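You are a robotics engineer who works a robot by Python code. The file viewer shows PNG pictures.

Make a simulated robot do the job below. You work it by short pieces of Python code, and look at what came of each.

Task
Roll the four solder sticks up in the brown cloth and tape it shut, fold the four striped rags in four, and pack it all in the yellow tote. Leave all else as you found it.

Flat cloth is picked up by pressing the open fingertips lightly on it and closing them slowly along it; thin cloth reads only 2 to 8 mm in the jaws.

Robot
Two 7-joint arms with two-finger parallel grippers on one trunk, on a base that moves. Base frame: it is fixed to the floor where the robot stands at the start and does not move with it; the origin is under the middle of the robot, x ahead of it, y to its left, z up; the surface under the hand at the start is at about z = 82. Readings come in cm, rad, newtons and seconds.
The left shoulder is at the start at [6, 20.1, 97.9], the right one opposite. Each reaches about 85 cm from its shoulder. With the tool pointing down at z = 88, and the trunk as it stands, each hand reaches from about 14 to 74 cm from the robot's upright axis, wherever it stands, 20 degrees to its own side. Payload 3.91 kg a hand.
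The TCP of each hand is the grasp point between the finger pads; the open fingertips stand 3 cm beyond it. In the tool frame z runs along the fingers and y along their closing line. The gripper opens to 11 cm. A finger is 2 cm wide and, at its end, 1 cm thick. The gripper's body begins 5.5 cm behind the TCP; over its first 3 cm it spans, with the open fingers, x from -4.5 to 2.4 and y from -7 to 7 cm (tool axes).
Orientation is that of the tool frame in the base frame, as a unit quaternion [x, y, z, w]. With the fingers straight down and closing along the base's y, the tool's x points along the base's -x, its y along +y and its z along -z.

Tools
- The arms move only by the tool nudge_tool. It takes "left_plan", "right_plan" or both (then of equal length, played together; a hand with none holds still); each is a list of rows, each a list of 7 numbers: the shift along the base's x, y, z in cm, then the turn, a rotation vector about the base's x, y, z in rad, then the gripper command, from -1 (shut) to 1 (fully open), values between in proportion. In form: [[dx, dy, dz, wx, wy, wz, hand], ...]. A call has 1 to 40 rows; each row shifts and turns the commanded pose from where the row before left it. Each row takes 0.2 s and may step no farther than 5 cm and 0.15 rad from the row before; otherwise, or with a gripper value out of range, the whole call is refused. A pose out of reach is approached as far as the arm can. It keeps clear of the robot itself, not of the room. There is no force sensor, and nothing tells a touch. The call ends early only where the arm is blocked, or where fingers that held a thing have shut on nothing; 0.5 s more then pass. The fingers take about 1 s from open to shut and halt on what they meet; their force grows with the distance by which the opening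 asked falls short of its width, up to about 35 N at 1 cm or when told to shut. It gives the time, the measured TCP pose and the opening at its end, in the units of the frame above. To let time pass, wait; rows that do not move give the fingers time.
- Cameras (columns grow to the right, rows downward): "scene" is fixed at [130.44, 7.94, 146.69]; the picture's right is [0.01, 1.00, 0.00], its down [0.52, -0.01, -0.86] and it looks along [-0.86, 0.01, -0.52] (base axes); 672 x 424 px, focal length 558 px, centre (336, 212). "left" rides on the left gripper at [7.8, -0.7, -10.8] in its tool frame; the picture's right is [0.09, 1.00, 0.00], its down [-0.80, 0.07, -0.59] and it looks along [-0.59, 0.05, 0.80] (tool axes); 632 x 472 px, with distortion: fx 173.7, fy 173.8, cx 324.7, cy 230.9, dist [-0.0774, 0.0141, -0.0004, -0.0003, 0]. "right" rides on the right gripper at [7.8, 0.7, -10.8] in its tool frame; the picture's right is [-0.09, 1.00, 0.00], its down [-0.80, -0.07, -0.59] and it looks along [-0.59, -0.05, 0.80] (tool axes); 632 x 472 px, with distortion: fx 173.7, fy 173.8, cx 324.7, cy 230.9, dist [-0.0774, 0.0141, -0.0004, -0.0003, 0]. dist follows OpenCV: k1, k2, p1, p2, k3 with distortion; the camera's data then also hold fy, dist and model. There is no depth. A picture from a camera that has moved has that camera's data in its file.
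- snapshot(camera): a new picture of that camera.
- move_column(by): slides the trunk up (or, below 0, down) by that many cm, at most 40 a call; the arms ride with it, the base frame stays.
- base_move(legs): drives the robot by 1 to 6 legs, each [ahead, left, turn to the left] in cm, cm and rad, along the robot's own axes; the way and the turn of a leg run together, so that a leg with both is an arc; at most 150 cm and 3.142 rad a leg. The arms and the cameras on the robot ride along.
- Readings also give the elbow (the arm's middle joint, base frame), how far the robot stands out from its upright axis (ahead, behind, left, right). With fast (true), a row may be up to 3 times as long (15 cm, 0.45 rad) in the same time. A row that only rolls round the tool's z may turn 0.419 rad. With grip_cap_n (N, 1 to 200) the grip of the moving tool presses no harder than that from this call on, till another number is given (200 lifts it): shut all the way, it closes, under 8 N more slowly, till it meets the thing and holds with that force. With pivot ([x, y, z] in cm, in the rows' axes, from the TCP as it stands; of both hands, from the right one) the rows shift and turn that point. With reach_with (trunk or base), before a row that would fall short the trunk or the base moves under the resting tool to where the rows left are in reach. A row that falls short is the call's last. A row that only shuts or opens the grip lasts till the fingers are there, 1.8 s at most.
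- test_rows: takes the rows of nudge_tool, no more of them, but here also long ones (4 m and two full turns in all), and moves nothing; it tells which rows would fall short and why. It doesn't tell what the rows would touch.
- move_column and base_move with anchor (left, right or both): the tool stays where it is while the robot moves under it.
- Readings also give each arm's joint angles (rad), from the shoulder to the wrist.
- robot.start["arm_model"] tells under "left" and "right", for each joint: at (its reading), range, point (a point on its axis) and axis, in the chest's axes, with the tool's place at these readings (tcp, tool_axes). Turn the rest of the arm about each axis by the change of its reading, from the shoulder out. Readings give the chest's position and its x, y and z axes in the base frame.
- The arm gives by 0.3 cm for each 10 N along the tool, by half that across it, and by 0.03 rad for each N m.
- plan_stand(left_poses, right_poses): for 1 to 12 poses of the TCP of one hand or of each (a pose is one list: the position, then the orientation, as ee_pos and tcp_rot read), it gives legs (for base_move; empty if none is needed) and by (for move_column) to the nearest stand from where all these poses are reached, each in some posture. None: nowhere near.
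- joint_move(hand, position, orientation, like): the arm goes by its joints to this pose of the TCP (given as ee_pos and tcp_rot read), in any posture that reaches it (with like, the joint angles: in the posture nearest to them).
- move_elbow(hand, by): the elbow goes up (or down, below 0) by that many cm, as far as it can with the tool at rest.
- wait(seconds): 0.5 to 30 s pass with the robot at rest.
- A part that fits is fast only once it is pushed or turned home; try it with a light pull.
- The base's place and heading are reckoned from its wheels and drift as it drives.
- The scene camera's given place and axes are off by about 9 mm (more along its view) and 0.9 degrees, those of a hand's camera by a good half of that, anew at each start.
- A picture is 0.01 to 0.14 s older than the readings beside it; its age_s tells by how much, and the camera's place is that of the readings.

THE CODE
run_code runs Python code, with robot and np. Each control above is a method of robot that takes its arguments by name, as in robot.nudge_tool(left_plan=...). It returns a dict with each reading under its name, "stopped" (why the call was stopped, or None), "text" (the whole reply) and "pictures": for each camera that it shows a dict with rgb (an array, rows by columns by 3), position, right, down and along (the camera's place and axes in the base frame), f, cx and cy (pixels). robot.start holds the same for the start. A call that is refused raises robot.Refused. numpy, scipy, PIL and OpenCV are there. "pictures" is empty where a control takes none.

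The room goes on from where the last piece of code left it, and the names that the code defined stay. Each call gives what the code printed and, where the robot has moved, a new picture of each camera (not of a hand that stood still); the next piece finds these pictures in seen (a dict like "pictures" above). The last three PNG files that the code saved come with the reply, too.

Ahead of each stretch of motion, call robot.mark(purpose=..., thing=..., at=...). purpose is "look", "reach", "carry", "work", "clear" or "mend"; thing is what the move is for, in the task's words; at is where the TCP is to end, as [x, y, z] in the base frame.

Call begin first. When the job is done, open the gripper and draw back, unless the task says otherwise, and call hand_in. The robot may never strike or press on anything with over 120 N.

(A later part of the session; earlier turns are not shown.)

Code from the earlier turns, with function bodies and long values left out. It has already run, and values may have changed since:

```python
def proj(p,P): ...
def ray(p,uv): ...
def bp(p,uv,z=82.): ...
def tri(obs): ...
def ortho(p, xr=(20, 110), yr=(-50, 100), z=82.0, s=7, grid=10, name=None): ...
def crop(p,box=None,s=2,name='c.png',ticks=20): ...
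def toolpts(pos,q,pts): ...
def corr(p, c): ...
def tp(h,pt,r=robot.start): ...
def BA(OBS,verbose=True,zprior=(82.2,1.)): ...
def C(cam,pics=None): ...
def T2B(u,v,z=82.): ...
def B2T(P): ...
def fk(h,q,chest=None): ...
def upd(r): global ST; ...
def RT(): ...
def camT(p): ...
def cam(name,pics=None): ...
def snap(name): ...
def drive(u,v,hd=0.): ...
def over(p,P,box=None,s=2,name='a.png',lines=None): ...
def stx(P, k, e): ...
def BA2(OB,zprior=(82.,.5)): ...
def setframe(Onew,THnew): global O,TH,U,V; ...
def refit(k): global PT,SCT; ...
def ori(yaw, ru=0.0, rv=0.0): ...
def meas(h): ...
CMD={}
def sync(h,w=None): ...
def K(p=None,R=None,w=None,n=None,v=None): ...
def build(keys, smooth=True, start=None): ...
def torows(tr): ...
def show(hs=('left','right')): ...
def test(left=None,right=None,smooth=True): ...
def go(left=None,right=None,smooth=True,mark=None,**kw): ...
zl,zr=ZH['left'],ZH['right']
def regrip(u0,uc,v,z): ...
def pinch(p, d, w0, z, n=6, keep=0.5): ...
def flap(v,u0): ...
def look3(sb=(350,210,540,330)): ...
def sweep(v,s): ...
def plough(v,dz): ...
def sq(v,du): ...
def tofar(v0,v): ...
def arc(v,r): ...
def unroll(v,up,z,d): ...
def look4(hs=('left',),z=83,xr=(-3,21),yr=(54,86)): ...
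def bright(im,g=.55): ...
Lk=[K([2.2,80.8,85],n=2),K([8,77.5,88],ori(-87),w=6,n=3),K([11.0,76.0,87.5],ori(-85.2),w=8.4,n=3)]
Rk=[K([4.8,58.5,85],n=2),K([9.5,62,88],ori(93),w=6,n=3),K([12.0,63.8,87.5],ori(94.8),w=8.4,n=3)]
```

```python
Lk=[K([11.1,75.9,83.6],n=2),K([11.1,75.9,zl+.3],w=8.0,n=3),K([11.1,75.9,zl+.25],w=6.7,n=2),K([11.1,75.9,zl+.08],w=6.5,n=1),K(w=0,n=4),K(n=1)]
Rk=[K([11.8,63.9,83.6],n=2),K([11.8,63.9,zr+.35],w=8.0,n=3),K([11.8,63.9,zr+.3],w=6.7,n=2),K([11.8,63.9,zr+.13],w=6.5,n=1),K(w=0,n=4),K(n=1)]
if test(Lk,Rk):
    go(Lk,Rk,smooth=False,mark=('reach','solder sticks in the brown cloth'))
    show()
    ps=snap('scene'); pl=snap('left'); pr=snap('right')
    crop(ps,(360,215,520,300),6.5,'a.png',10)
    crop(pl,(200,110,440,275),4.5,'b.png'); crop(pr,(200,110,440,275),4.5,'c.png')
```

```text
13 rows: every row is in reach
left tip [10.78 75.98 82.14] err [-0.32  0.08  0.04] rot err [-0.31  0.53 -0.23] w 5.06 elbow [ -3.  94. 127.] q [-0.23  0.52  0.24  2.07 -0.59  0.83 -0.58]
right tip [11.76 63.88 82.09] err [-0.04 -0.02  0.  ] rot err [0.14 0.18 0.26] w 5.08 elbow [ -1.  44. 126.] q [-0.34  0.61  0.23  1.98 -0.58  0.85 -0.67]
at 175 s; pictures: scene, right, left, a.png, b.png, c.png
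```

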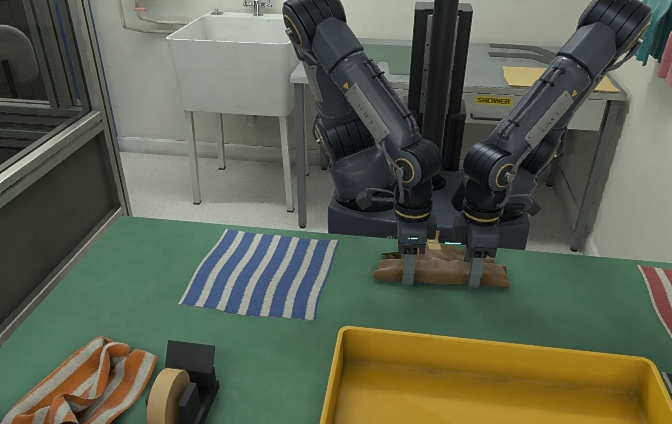

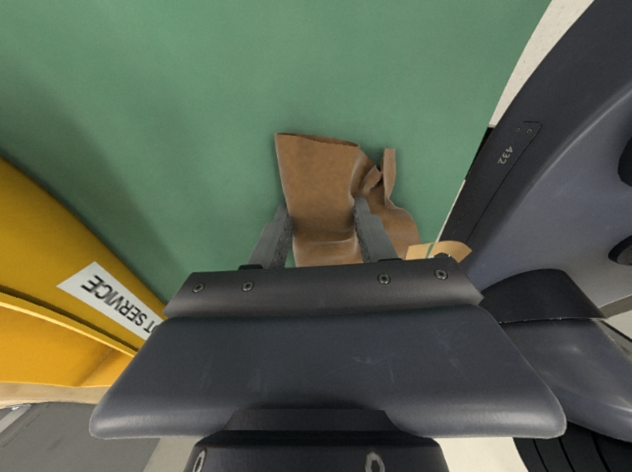

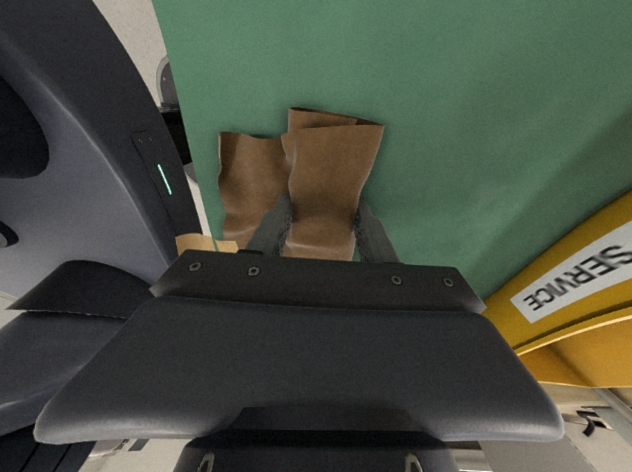

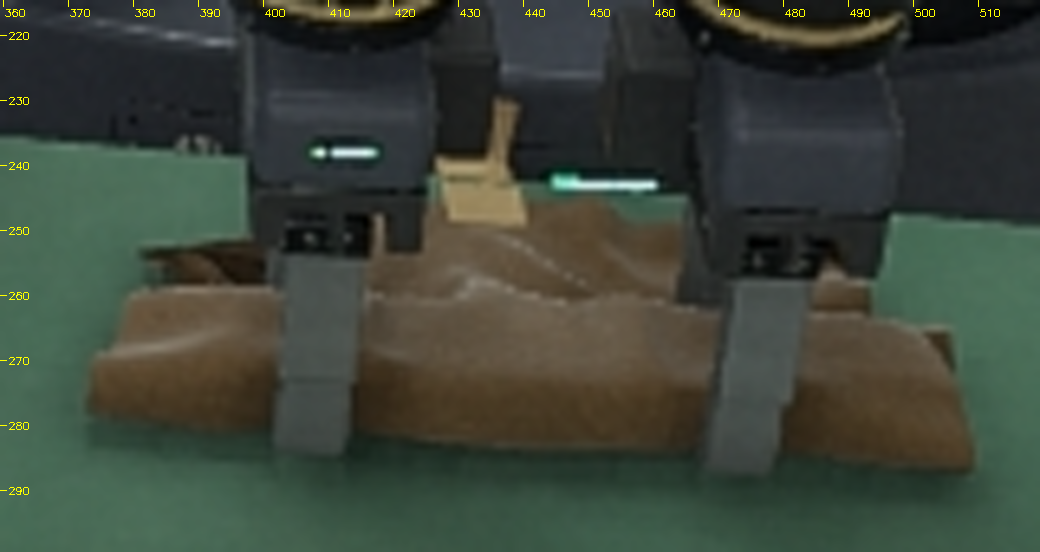

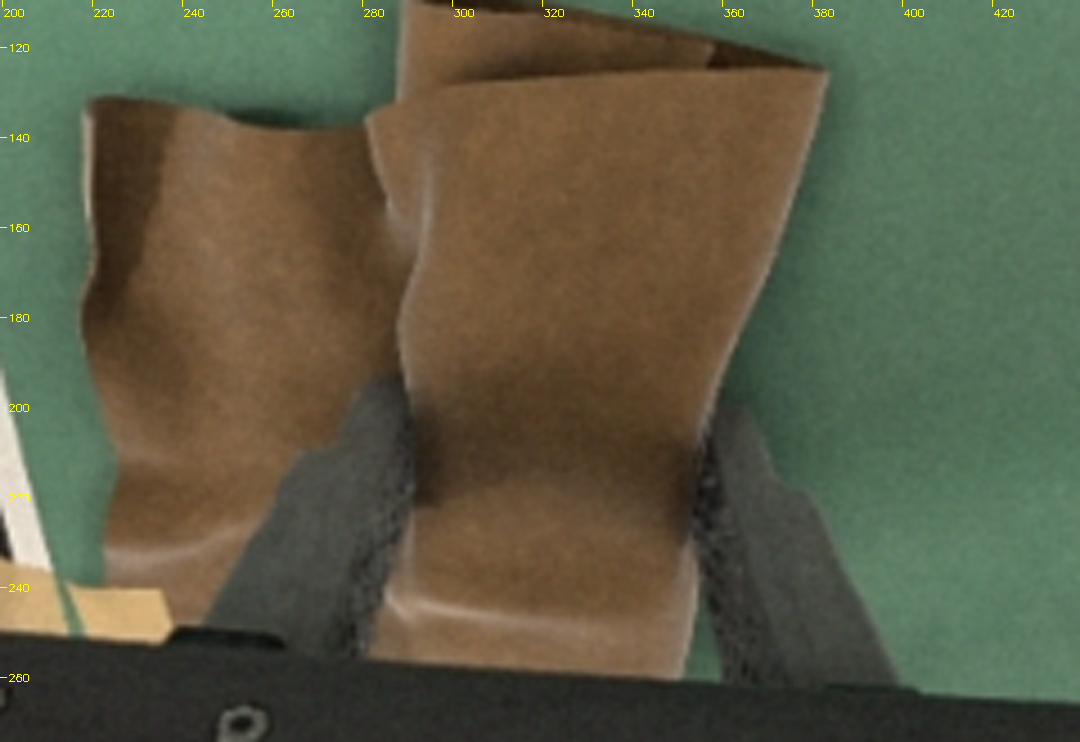

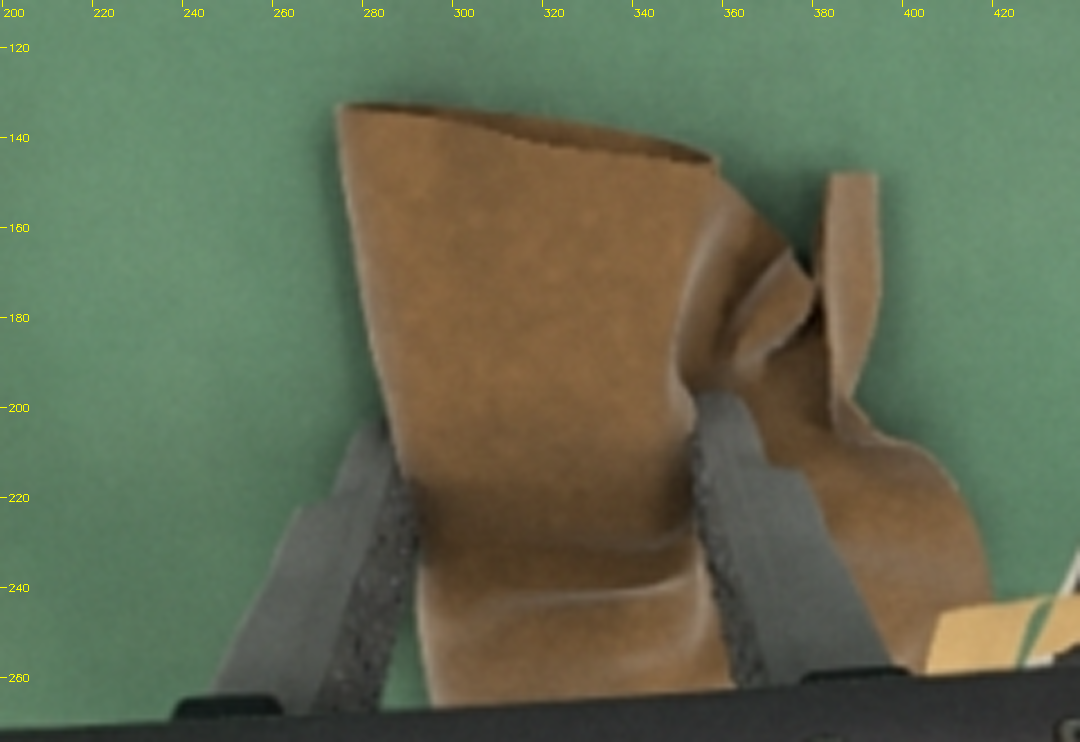

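```python
def both(offs,base=None):
    L0=CMD['left'][0] if base is None else base[0]; R0_=CMD['right'][0] if base is None else base[1]
    return [K(L0+np.array(o[:3],float),n=o[3],v=4.8) for o in offs],[K(R0_+np.array(o[:3],float),n=o[3],v=4.8) for o in offs]
offs=[(-0.8,0,1.6,1),(-3,0,4.6,1),(-4.8,0,8.2,1),(-4.6,0,11.6,1),(-2,0,13.2,1),(2.3,0,13.2,1),(6.9,0,13.1,1),(11.3,0,12.9,1),(14.6,0,12.7,1),(15.2,0,12.3,1),
      (12.6,0,11.3,1),(8.8,0,9.6,1),(5.3,0,7.2,1),(2.4,0,4.4,1),(0.2,0,2.2,1),(-1.5,0,0.9,1),(-2.6,0,0.35,1),(-2.8,0,0.12,1),(-2.8,0,0.12,1)]
Lk,Rk=both(offs)
if test(Lk,Rk,smooth=False):
    go(Lk,Rk,smooth=False,mark=('work','roll the solder sticks up in the brown cloth'))
    show()
    ps=snap('scene'); pl=snap('left'); pr=snap('right')
    crop(ps,(360,215,520,320),6.5,'a.png',10)
    crop(pl,(200,110,480,285),4,'b.png'); crop(pr,(160,110,440,285),4,'c.png')
```

```text
19 rows: every row is in reach
left tip [ 8.17 75.95 82.65] err [-0.13  0.05  0.43] rot err [ 0.03  0.41 -0.23] w 4.91 elbow [ -5.  94. 128.] q [-0.27  0.46  0.24  2.15 -0.58  0.81 -0.54]
right tip [ 9.07 63.83 82.5 ] err [ 0.07 -0.07  0.29] rot err [-0.05 -0.25 -0.07] w 4.97 elbow [ -3.  44. 127.] q [-0.38  0.56  0.23  2.06 -0.58  0.82 -0.6 ]
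at 182 s; pictures: scene, right, left, a.png, b.png, c.png
```

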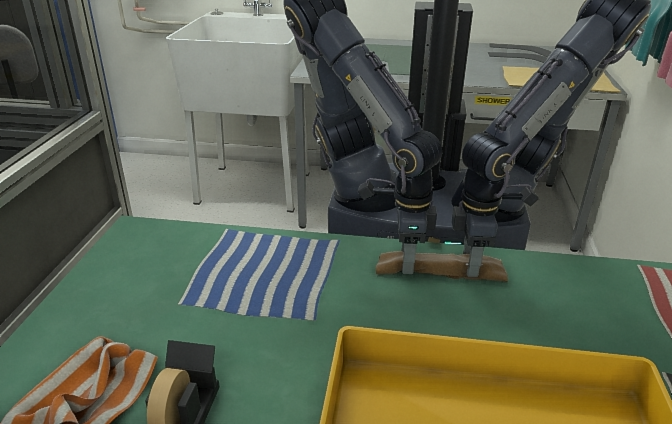

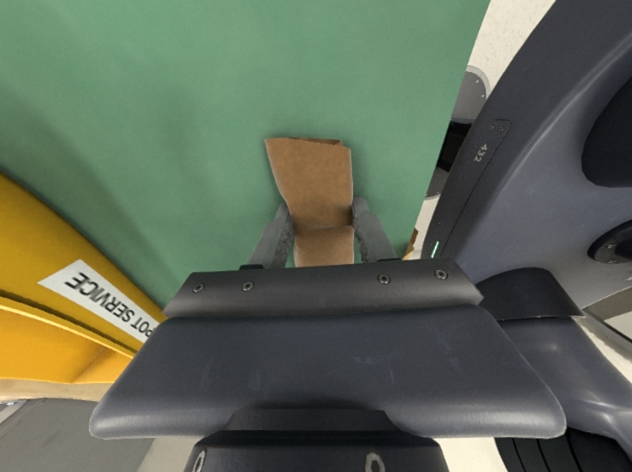

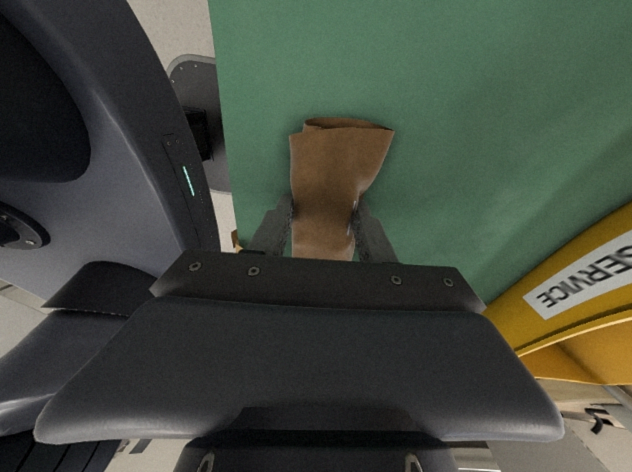

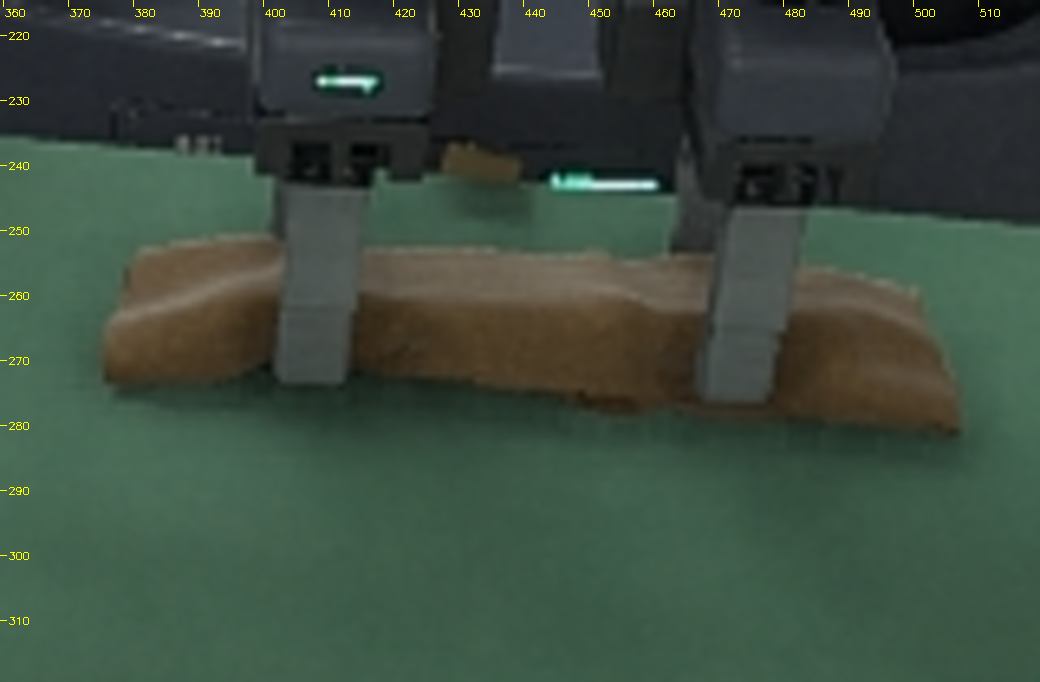

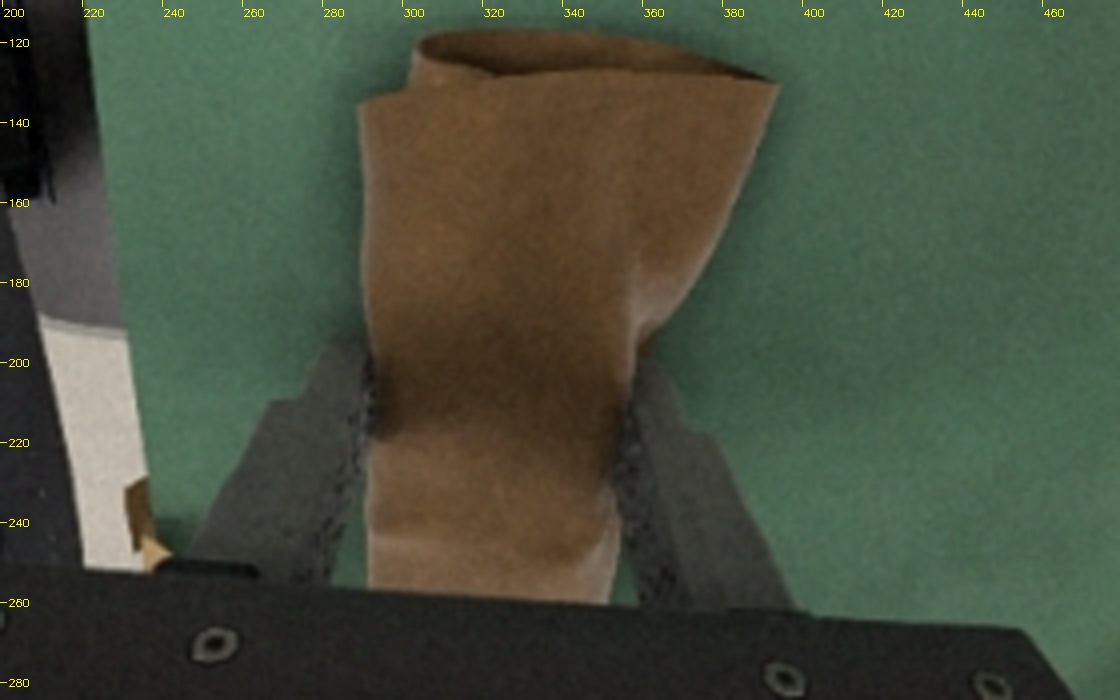

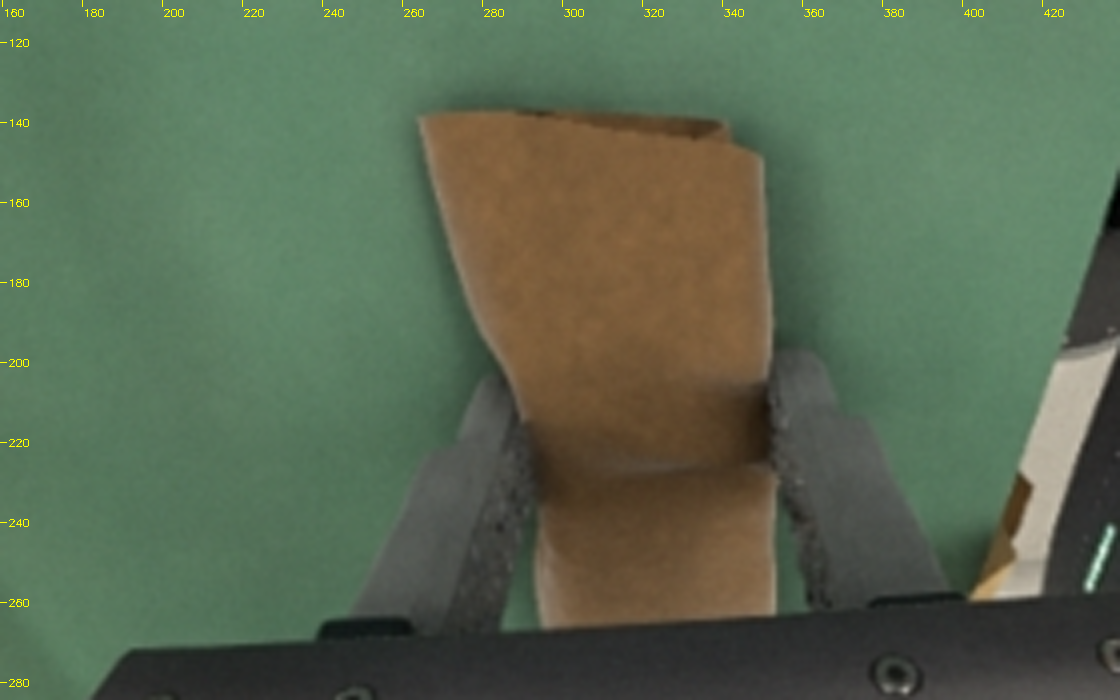

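```python
L0=CMD['left'][0].copy(); R0p=CMD['right'][0].copy()
Lk=[K([L0[0],L0[1],82.55],n=2),K([L0[0],L0[1],83.5],n=5),K(n=3)]
Rk=[K([R0p[0],R0p[1],82.5],n=2),K([R0p[0],R0p[1],83.5],n=5),K(n=3)]
go(Lk,Rk,smooth=False,mark=('work','roll the solder sticks up in the brown cloth'),grip_cap_n=4)
show()
ps=snap('scene'); pl=snap('left'); pr=snap('right')
crop(ps,(360,215,520,300),6.5,'a.png',10)
crop(pl,(200,100,440,275),4.5,'b.png'); crop(pr,(220,100,460,275),4.5,'c.png')
```

```text
left tip [ 8.12 75.98 83.64] err [-0.18  0.08  0.14] rot err [-0.02  0.16 -0.23] w 3.62 elbow [ -6.  95. 128.] q [-0.28  0.44  0.25  2.14 -0.56  0.84 -0.55]
right tip [ 9.05 63.79 83.57] err [ 0.05 -0.11  0.07] rot err [ 0.04 -0.32 -0.07] w 2.83 elbow [ -3.  44. 128.] q [-0.38  0.53  0.24  2.06 -0.56  0.85 -0.62]
at 185 s; pictures: scene, right, left, a.png, b.png, c.png
```

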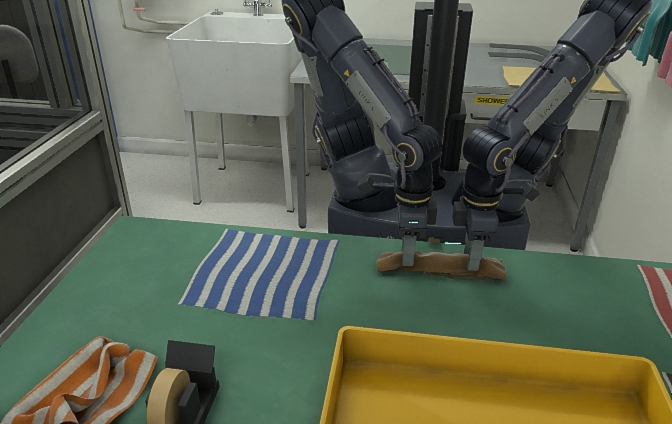

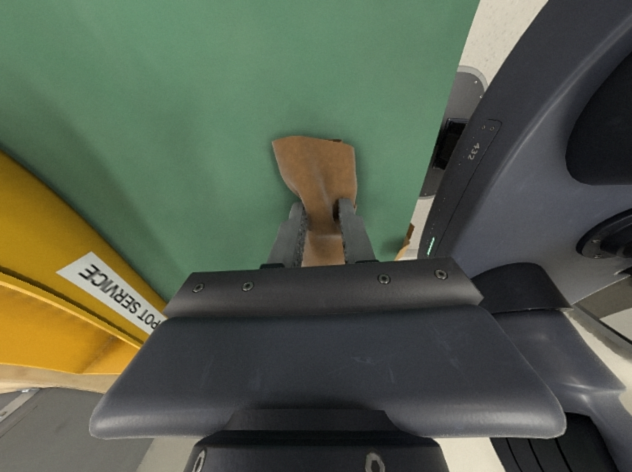

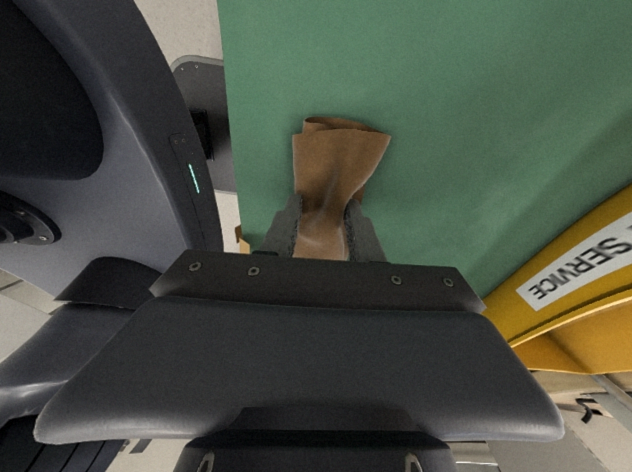

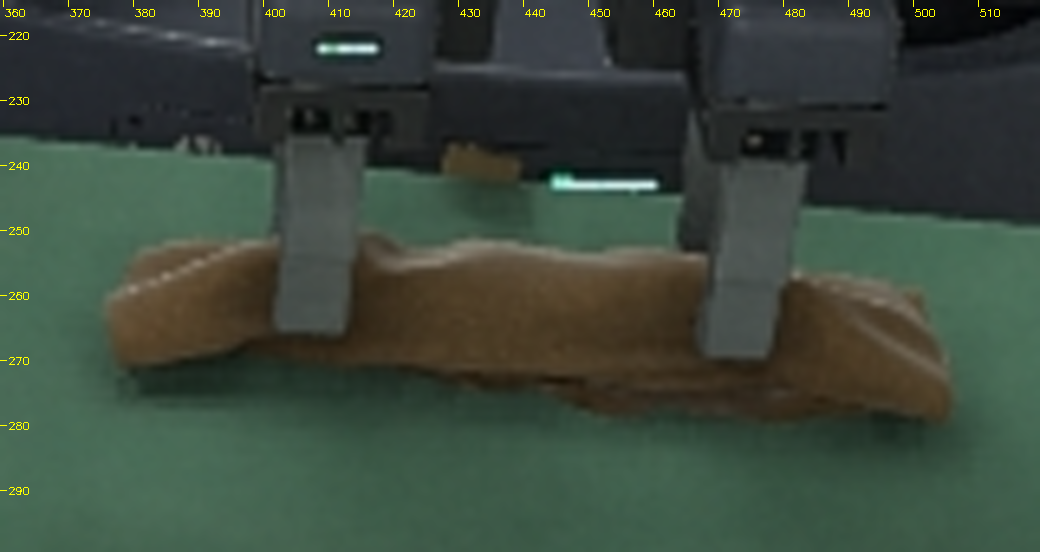

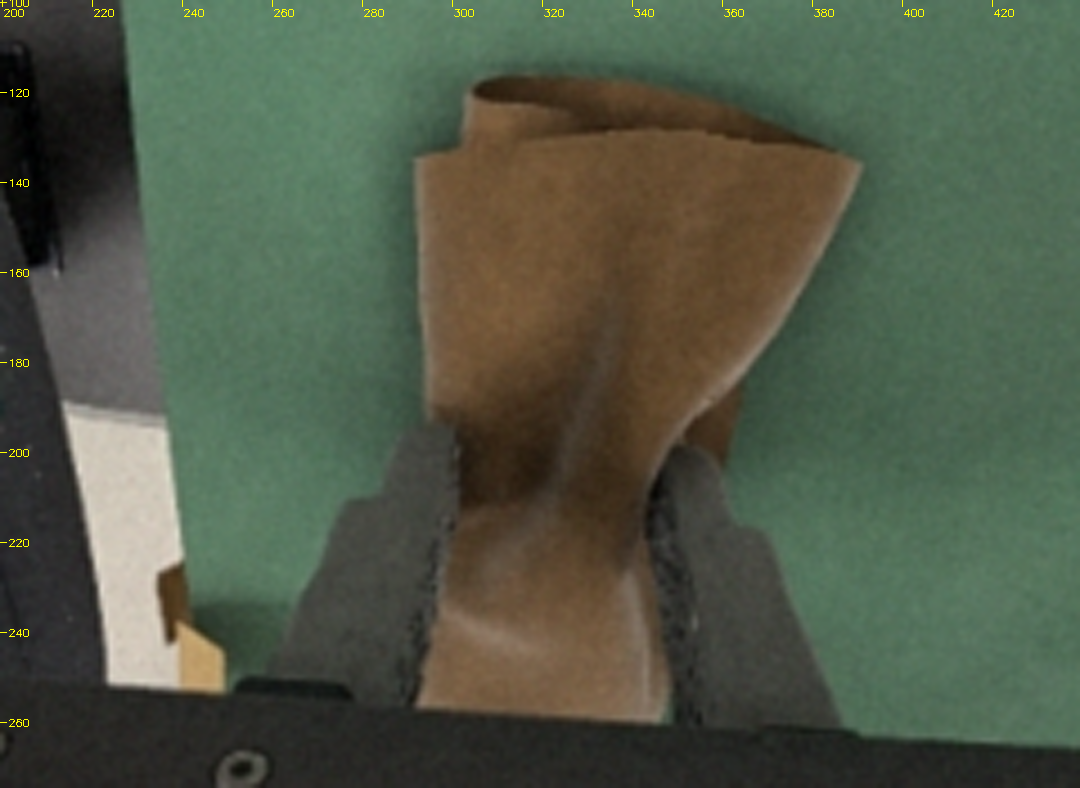

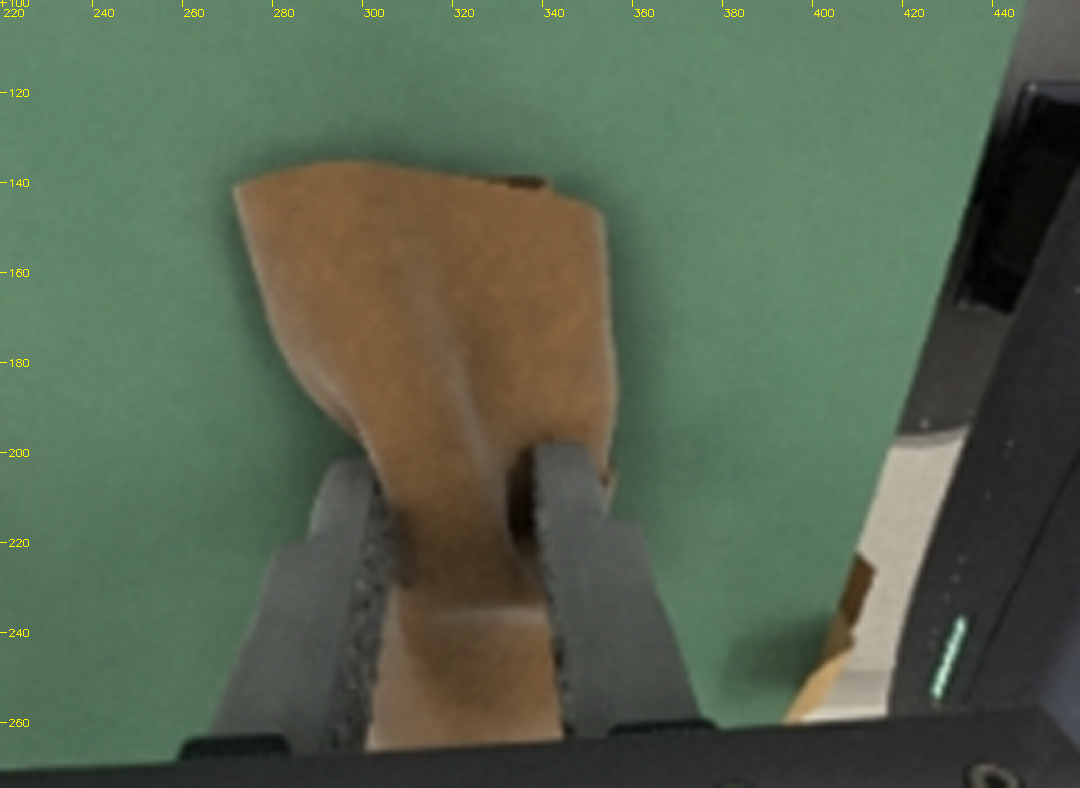

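```python
L0=CMD['left'][0].copy()
go([K(L0+[0,0,.15],n=2),K(n=2)],[K(n=2),K(n=2)],smooth=False,mark=('work','roll the solder sticks up in the brown cloth','left'),grip_cap_n=9)
show()
ps=snap('scene'); pl=snap('left'); pr=snap('right')
def ray_at_u(p,uv,u):
    a=bp(p,uv,82.); b=bp(p,uv,90.); t=(u-a[0])/(b[0]-a[0]); return a+t*(b-a)
for uv in [(416,250),(433,251.5),(450,253.5),(465,253.5)]:
    print(uv,[ray_at_u(ps,uv,u).round(2) for u in (7.5,8.5,9.5)])
for uv in [(400,269),(420,271),(436,274.5),(453,278),(476,279)]: print(uv,bp(ps,uv,82.1).round(2))
crop(ps,(360,225,520,295),6.5,'a.png',10)
crop(pl,(240,150,400,275),6.5,'b.png',10); crop(pr,(250,150,410,275),6.5,'c.png',10)
```

```text
left tip [ 8.21 76.   83.79] err [-0.09  0.1   0.14] rot err [-0.11  0.23 -0.23] w 1.67 elbow [ -6.  95. 128.] q [-0.27  0.43  0.25  2.14 -0.56  0.84 -0.56]
right tip [ 9.18 63.85 83.67] err [ 0.18 -0.05  0.17] rot err [ 0.24 -0.62 -0.07] w 1.85 elbow [ -4.  44. 128.] q [-0.38  0.52  0.24  2.06 -0.56  0.85 -0.62]
(416, 250) [array([ 7.5 , 65.4 , 84.63]), array([ 8.5 , 65.37, 85.32]), array([ 9.5 , 65.34, 86.  ])]
(433, 251.5) [array([ 7.5 , 68.7 , 84.63]), array([ 8.5 , 68.63, 85.32]), array([ 9.5 , 68.56, 86.  ])]
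(450, 253.5) [array([ 7.5 , 71.98, 84.52]), array([ 8.5 , 71.88, 85.2 ]), array([ 9.5 , 71.77, 85.89])]
(465, 253.5) [array([ 7.5 , 74.82, 84.83]), array([ 8.5 , 74.68, 85.51]), array([ 9.5 , 74.54, 86.19])]
(400, 269) [10.77 62.6  82.1 ]
(420, 271) [10.82 66.45 82.1 ]
(436, 274.5) [11.46 69.5  82.1 ]
(453, 278) [12.06 72.68 82.1 ]
(476, 279) [11.7  76.99 82.1 ]
at 187 s; pictures: scene, right, left, a.png, b.png, c.png
```

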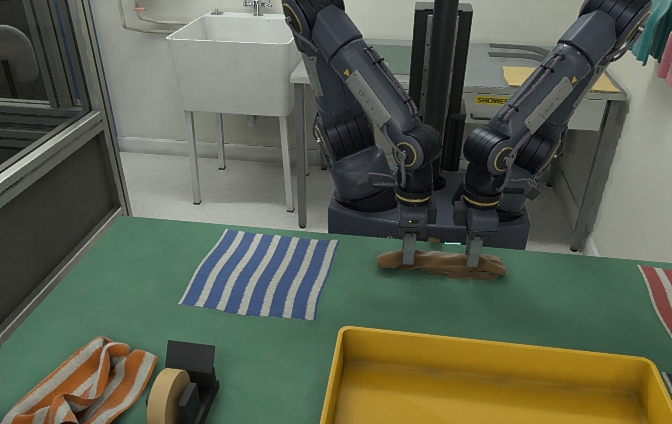

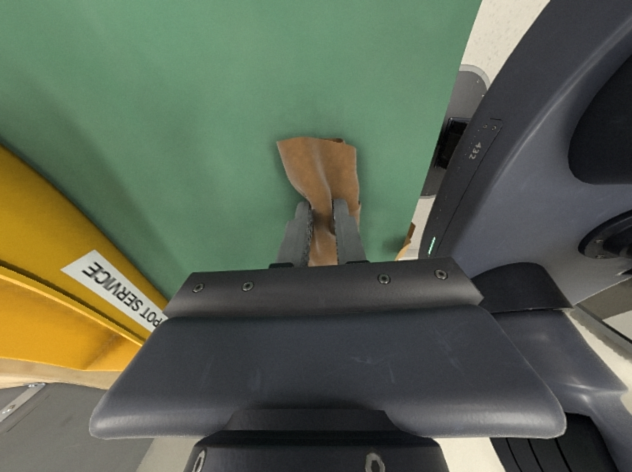

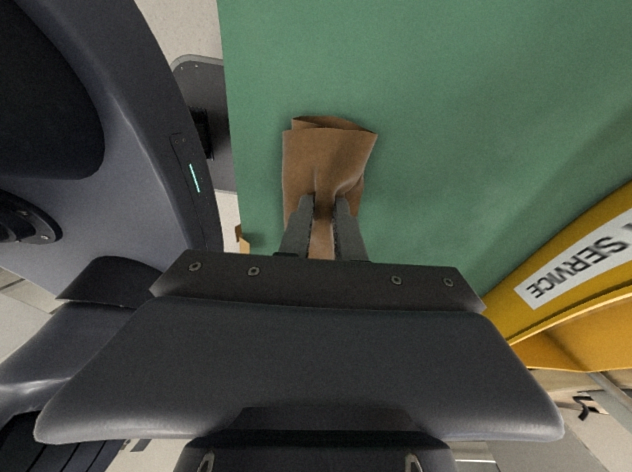

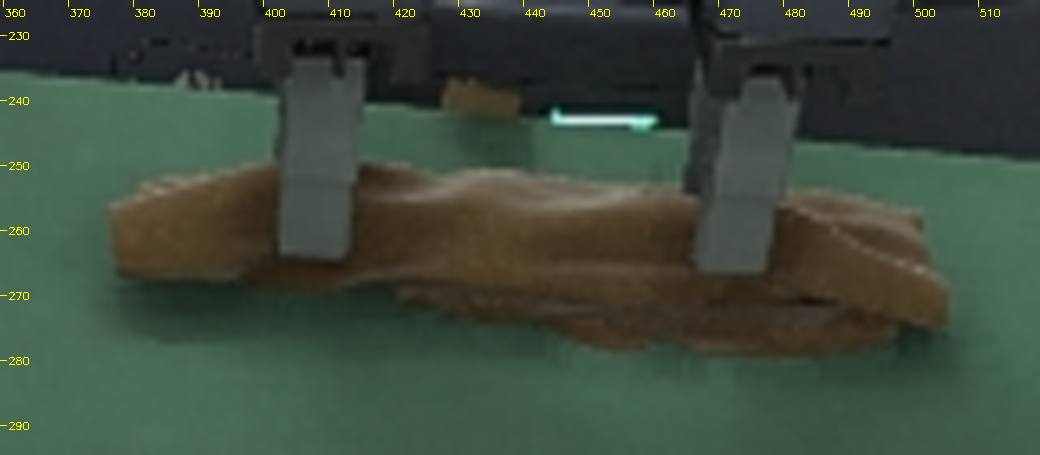

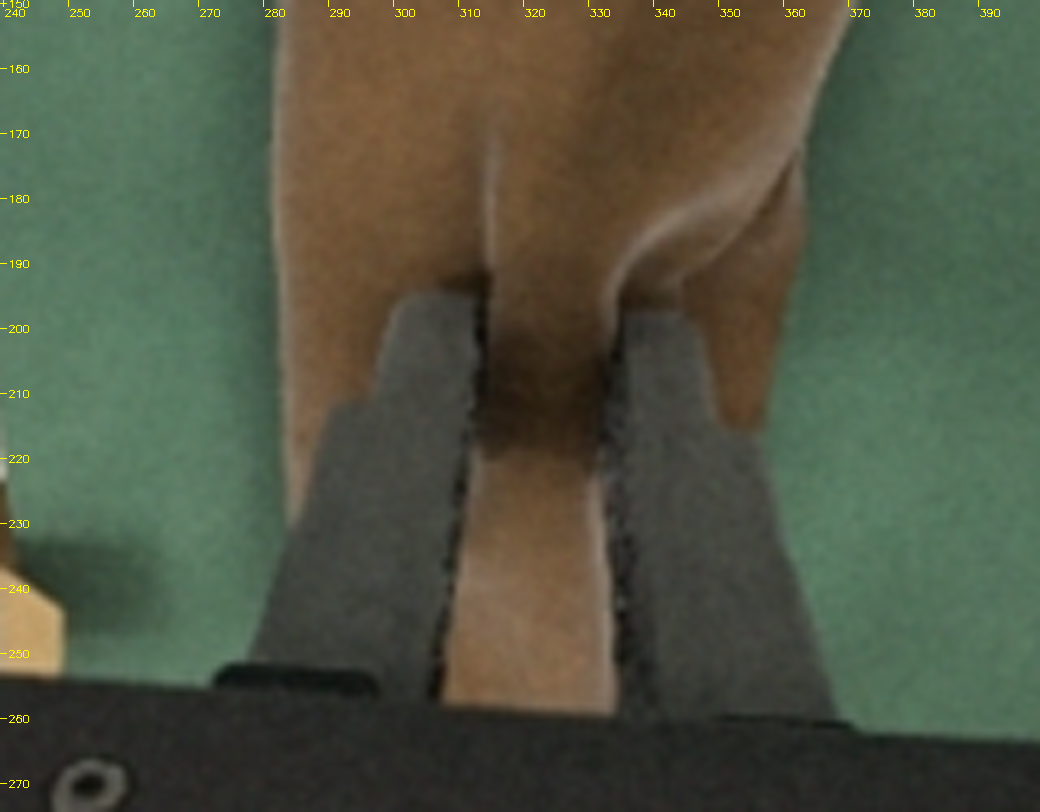

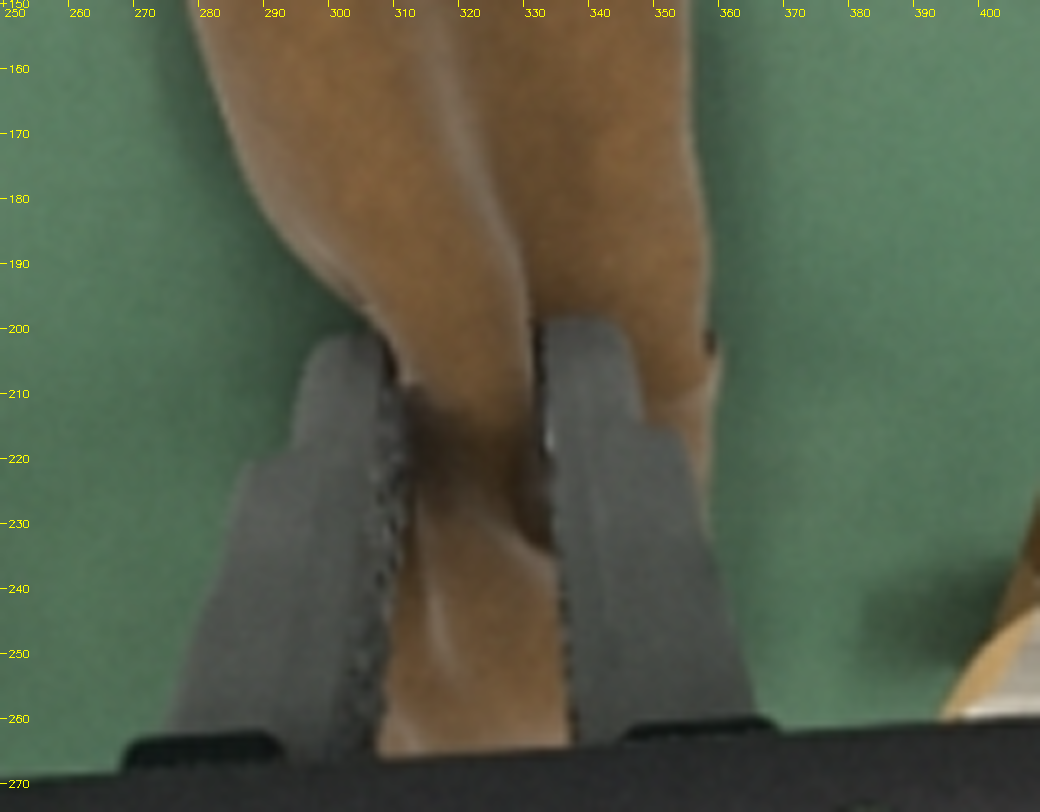

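```python
ortho(pl,(0,16),(66,86),83.0,50,1,'a.png')
ortho(pr,(0,16),(54,74),83.0,50,1,'b.png')
ortho(ps,(0,16),(54,86),82.2,32,1,'c.png')
```

```text
at 187 s; pictures: a.png, b.png, c.png
```

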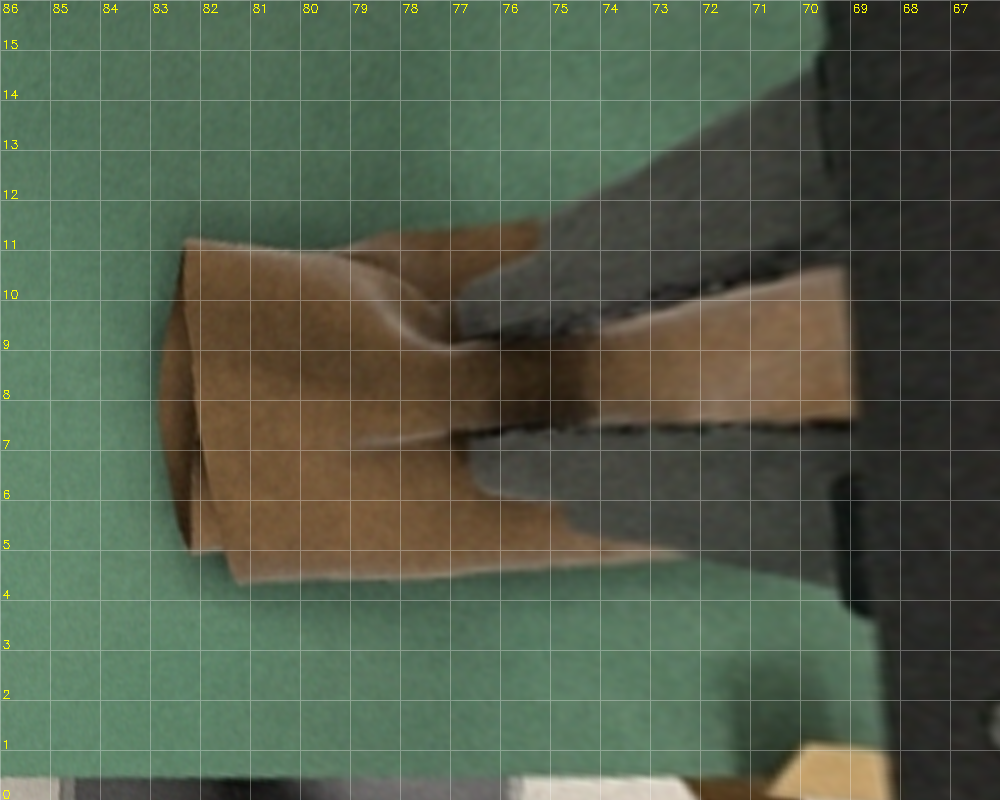

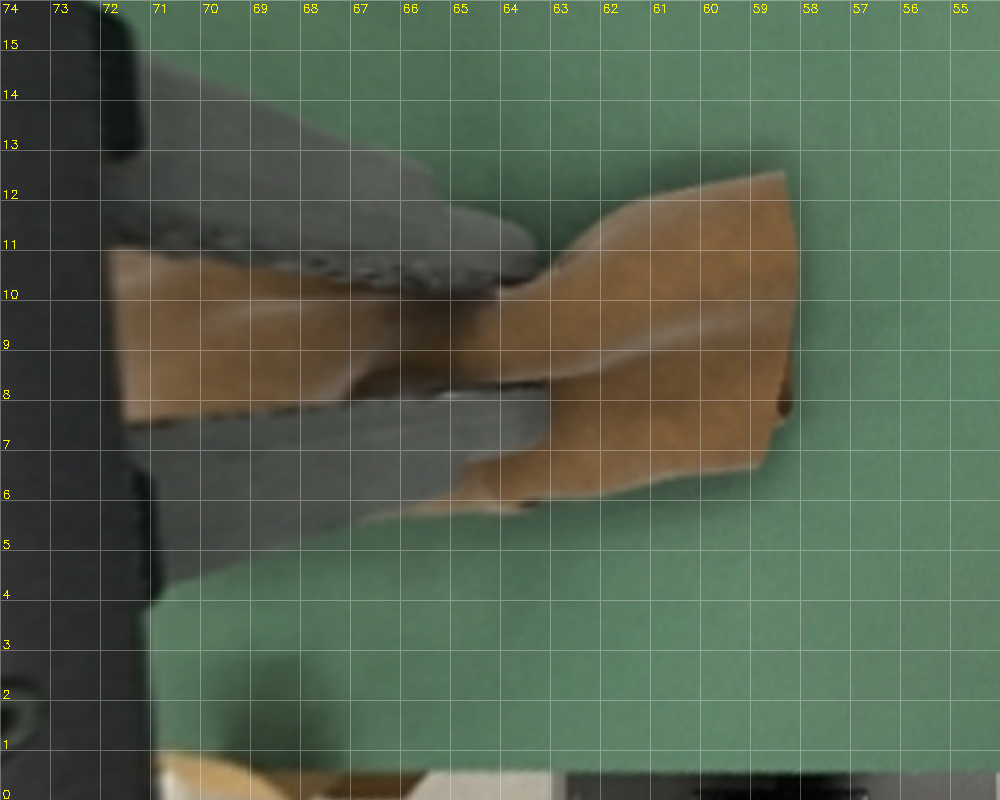

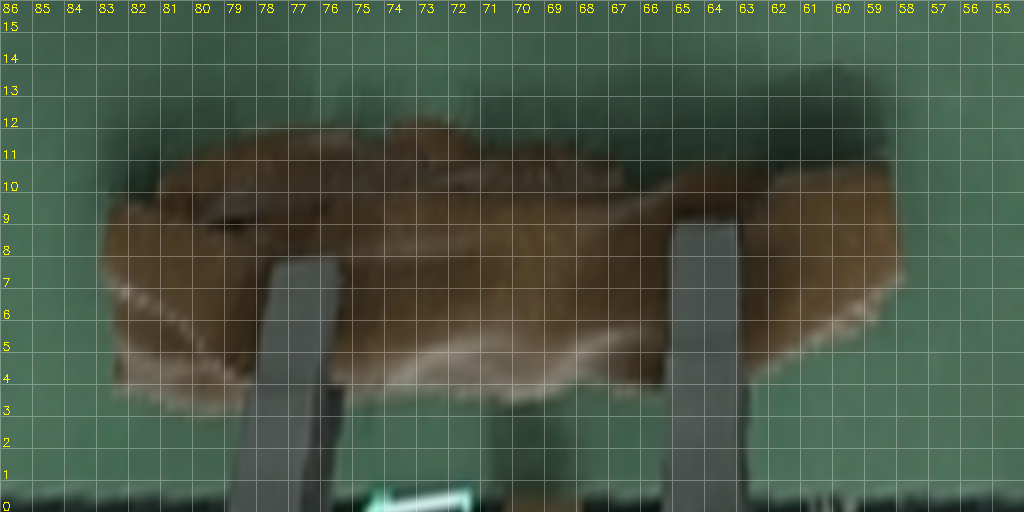

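```python
Lk=[K([7.3,75.9,83.75],n=3),K([7.3,75.9,83.55],n=1),K([7.25,75.9,83.7],w=6.0,n=4),K([7.25,75.9,82.42],n=3),K(w=0,n=5),K(n=1)]
Rk=[K([8.05,63.9,83.65],n=3),K([8.05,63.9,83.5],n=1),K([8.05,63.9,83.7],w=5.8,n=4),K([8.05,63.9,82.38],n=3),K(w=0,n=5),K(n=1)]
if test(Lk,Rk,smooth=False):
    go(Lk,Rk,smooth=False,mark=('work','roll the solder sticks up in the brown cloth'),grip_cap_n=200)
    show()
    ps=snap('scene'); pl=snap('left'); pr=snap('right')
    crop(ps,(360,225,520,295),6.5,'a.png',10)
    crop(pl,(200,100,440,275),4.5,'b.png'); crop(pr,(220,100,460,275),4.5,'c.png')
```

```text
17 rows: every row is in reach
left tip [ 7.02 75.93 82.63] err [-0.23  0.03  0.21] rot err [-0.34  0.12  0.09] w 3.92 elbow [ -5.  95. 128.] q [-0.29  0.44  0.24  2.19 -0.58  0.79 -0.51]
right tip [ 8.09 63.87 82.41] err [ 0.04 -0.03  0.03] rot err [0.23 0.11 0.26] w 3.96 elbow [ -3.  44. 127.] q [-0.39  0.55  0.23  2.09 -0.57  0.81 -0.6 ]
at 197 s; pictures: scene, right, left, a.png, b.png, c.png
```

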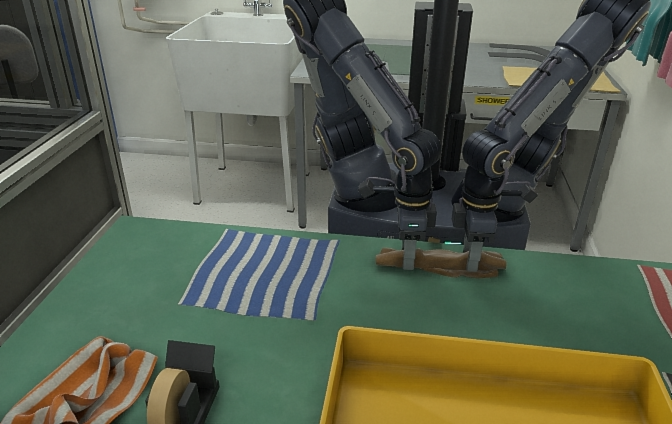

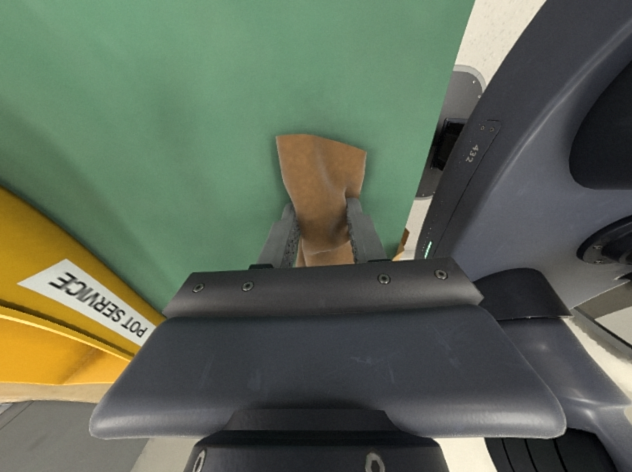

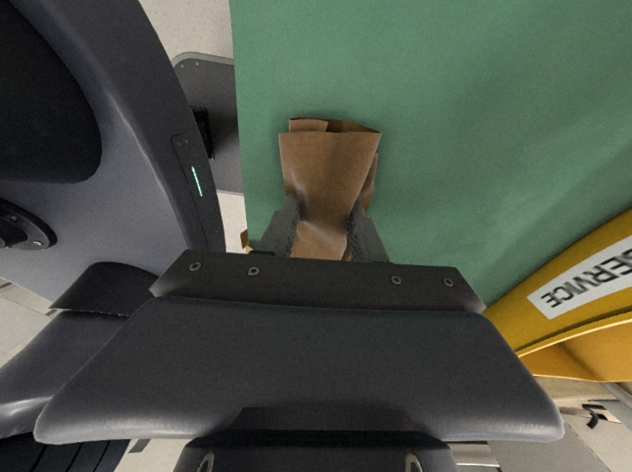

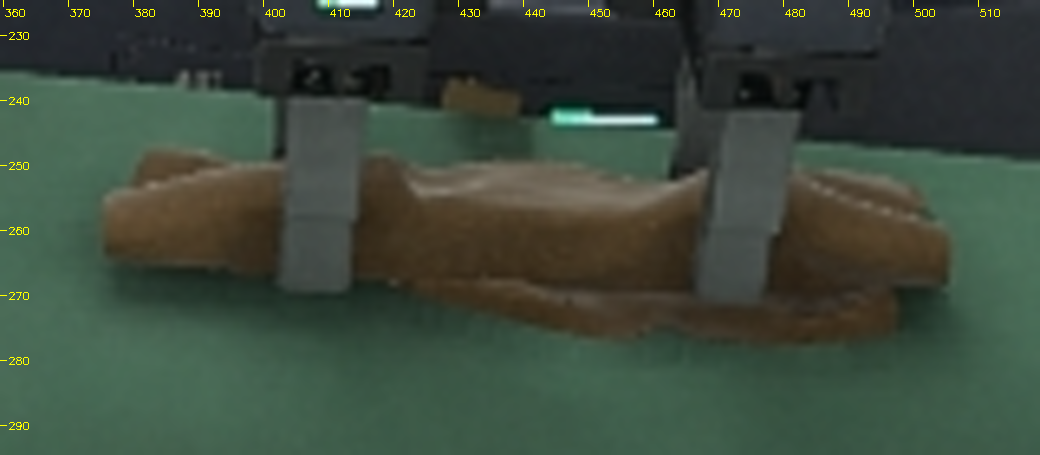

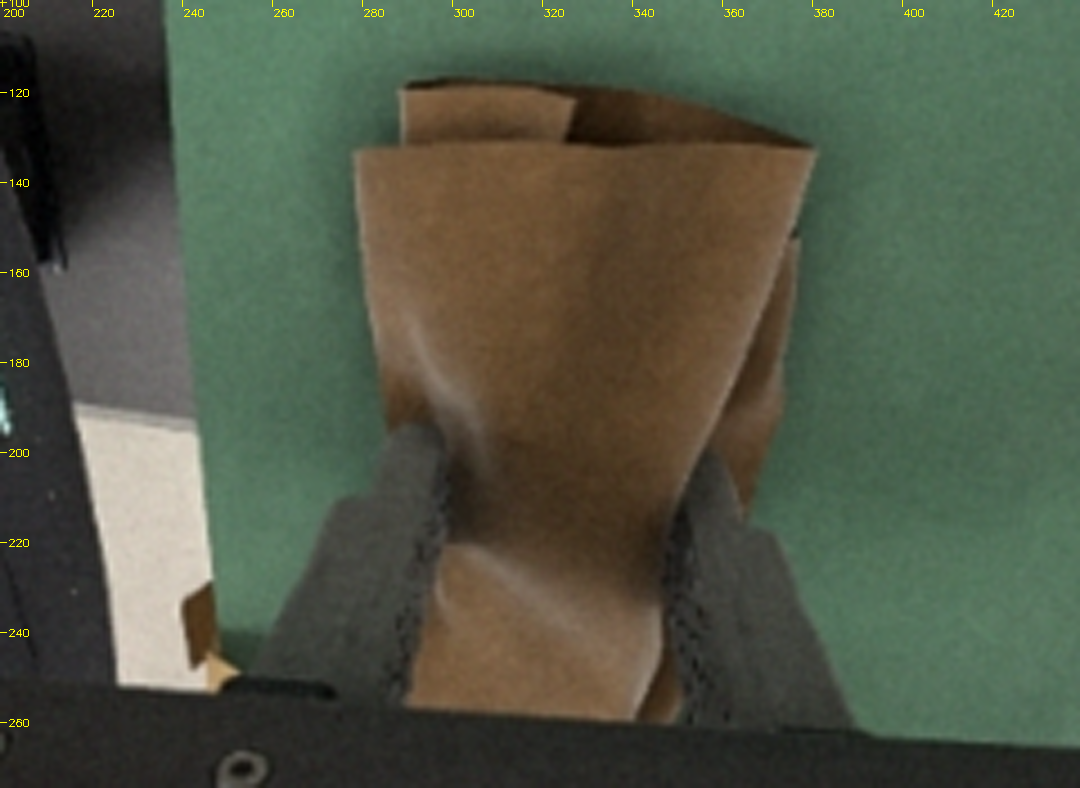

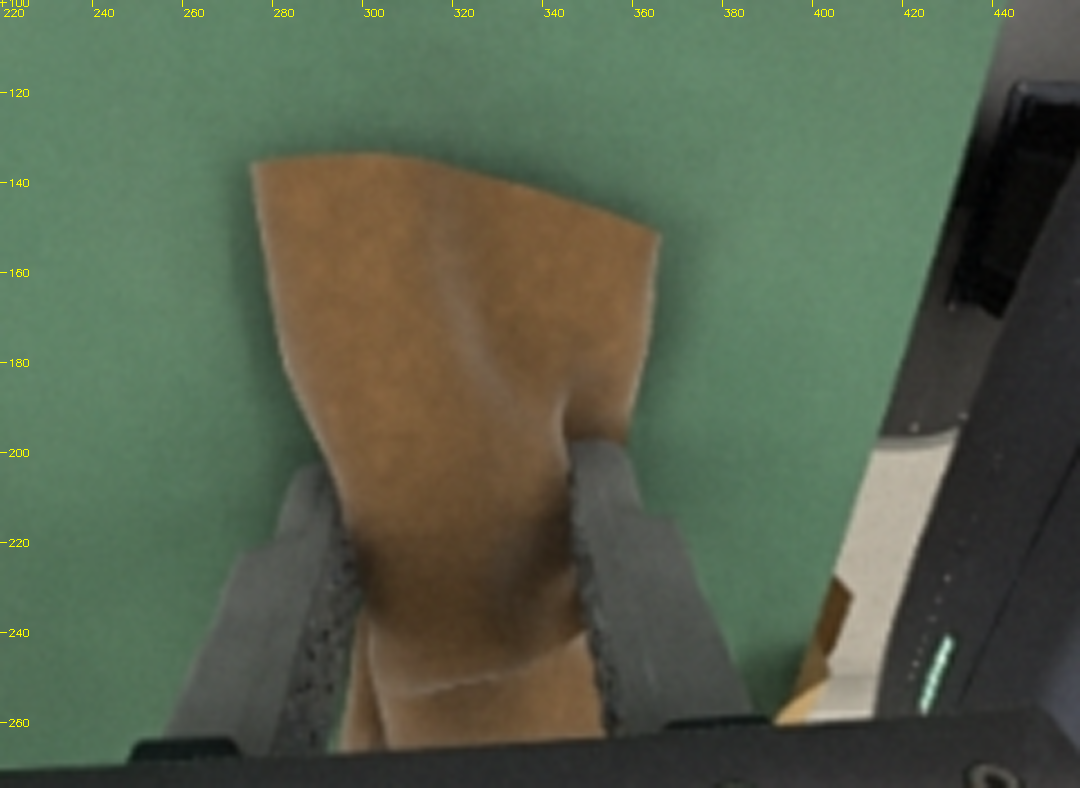

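```python
offs=[(0.1,0,1.6,1),(0.3,0,5.2,1),(0.8,0,8.2,1),(3.0,0,8.2,1),(6.5,0,6.3,1),(9.6,0,3.7,1),(11.8,0,1.6,1),(13.0,0,0.6,1),(13.3,0,0.25,1)]
Lk,Rk=both(offs)
if test(Lk,Rk,smooth=False):
    go(Lk,Rk,smooth=False,mark=('work','roll the solder sticks up in the brown cloth'))
    show()
    ps=snap('scene'); pl=snap('left'); pr=snap('right')
    crop(ps,(360,245,530,335),6,'a.png',10)
    ortho(pl,(8,26),(66,86),82.4,48,1,'b.png')
    ortho(pr,(8,26),(54,74),82.4,48,1,'c.png')
```

```text
9 rows: every row is in reach
left tip [20.39 75.99 82.74] err [-0.16  0.09  0.07] rot err [-0.16 -0.02  0.09] w 3.92 elbow [  1.  93. 124.] q [-0.19  0.67  0.21  1.74 -0.56  0.96 -0.75]
right tip [21.46 63.77 82.42] err [ 0.11 -0.13 -0.21] rot err [ 0.04 -0.32  0.26] w 3.94 elbow [  3.  45. 123.] q [-0.27  0.75  0.21  1.65 -0.56  0.98 -0.85]
at 203 s; pictures: scene, right, left, a.png, b.png, c.png
```

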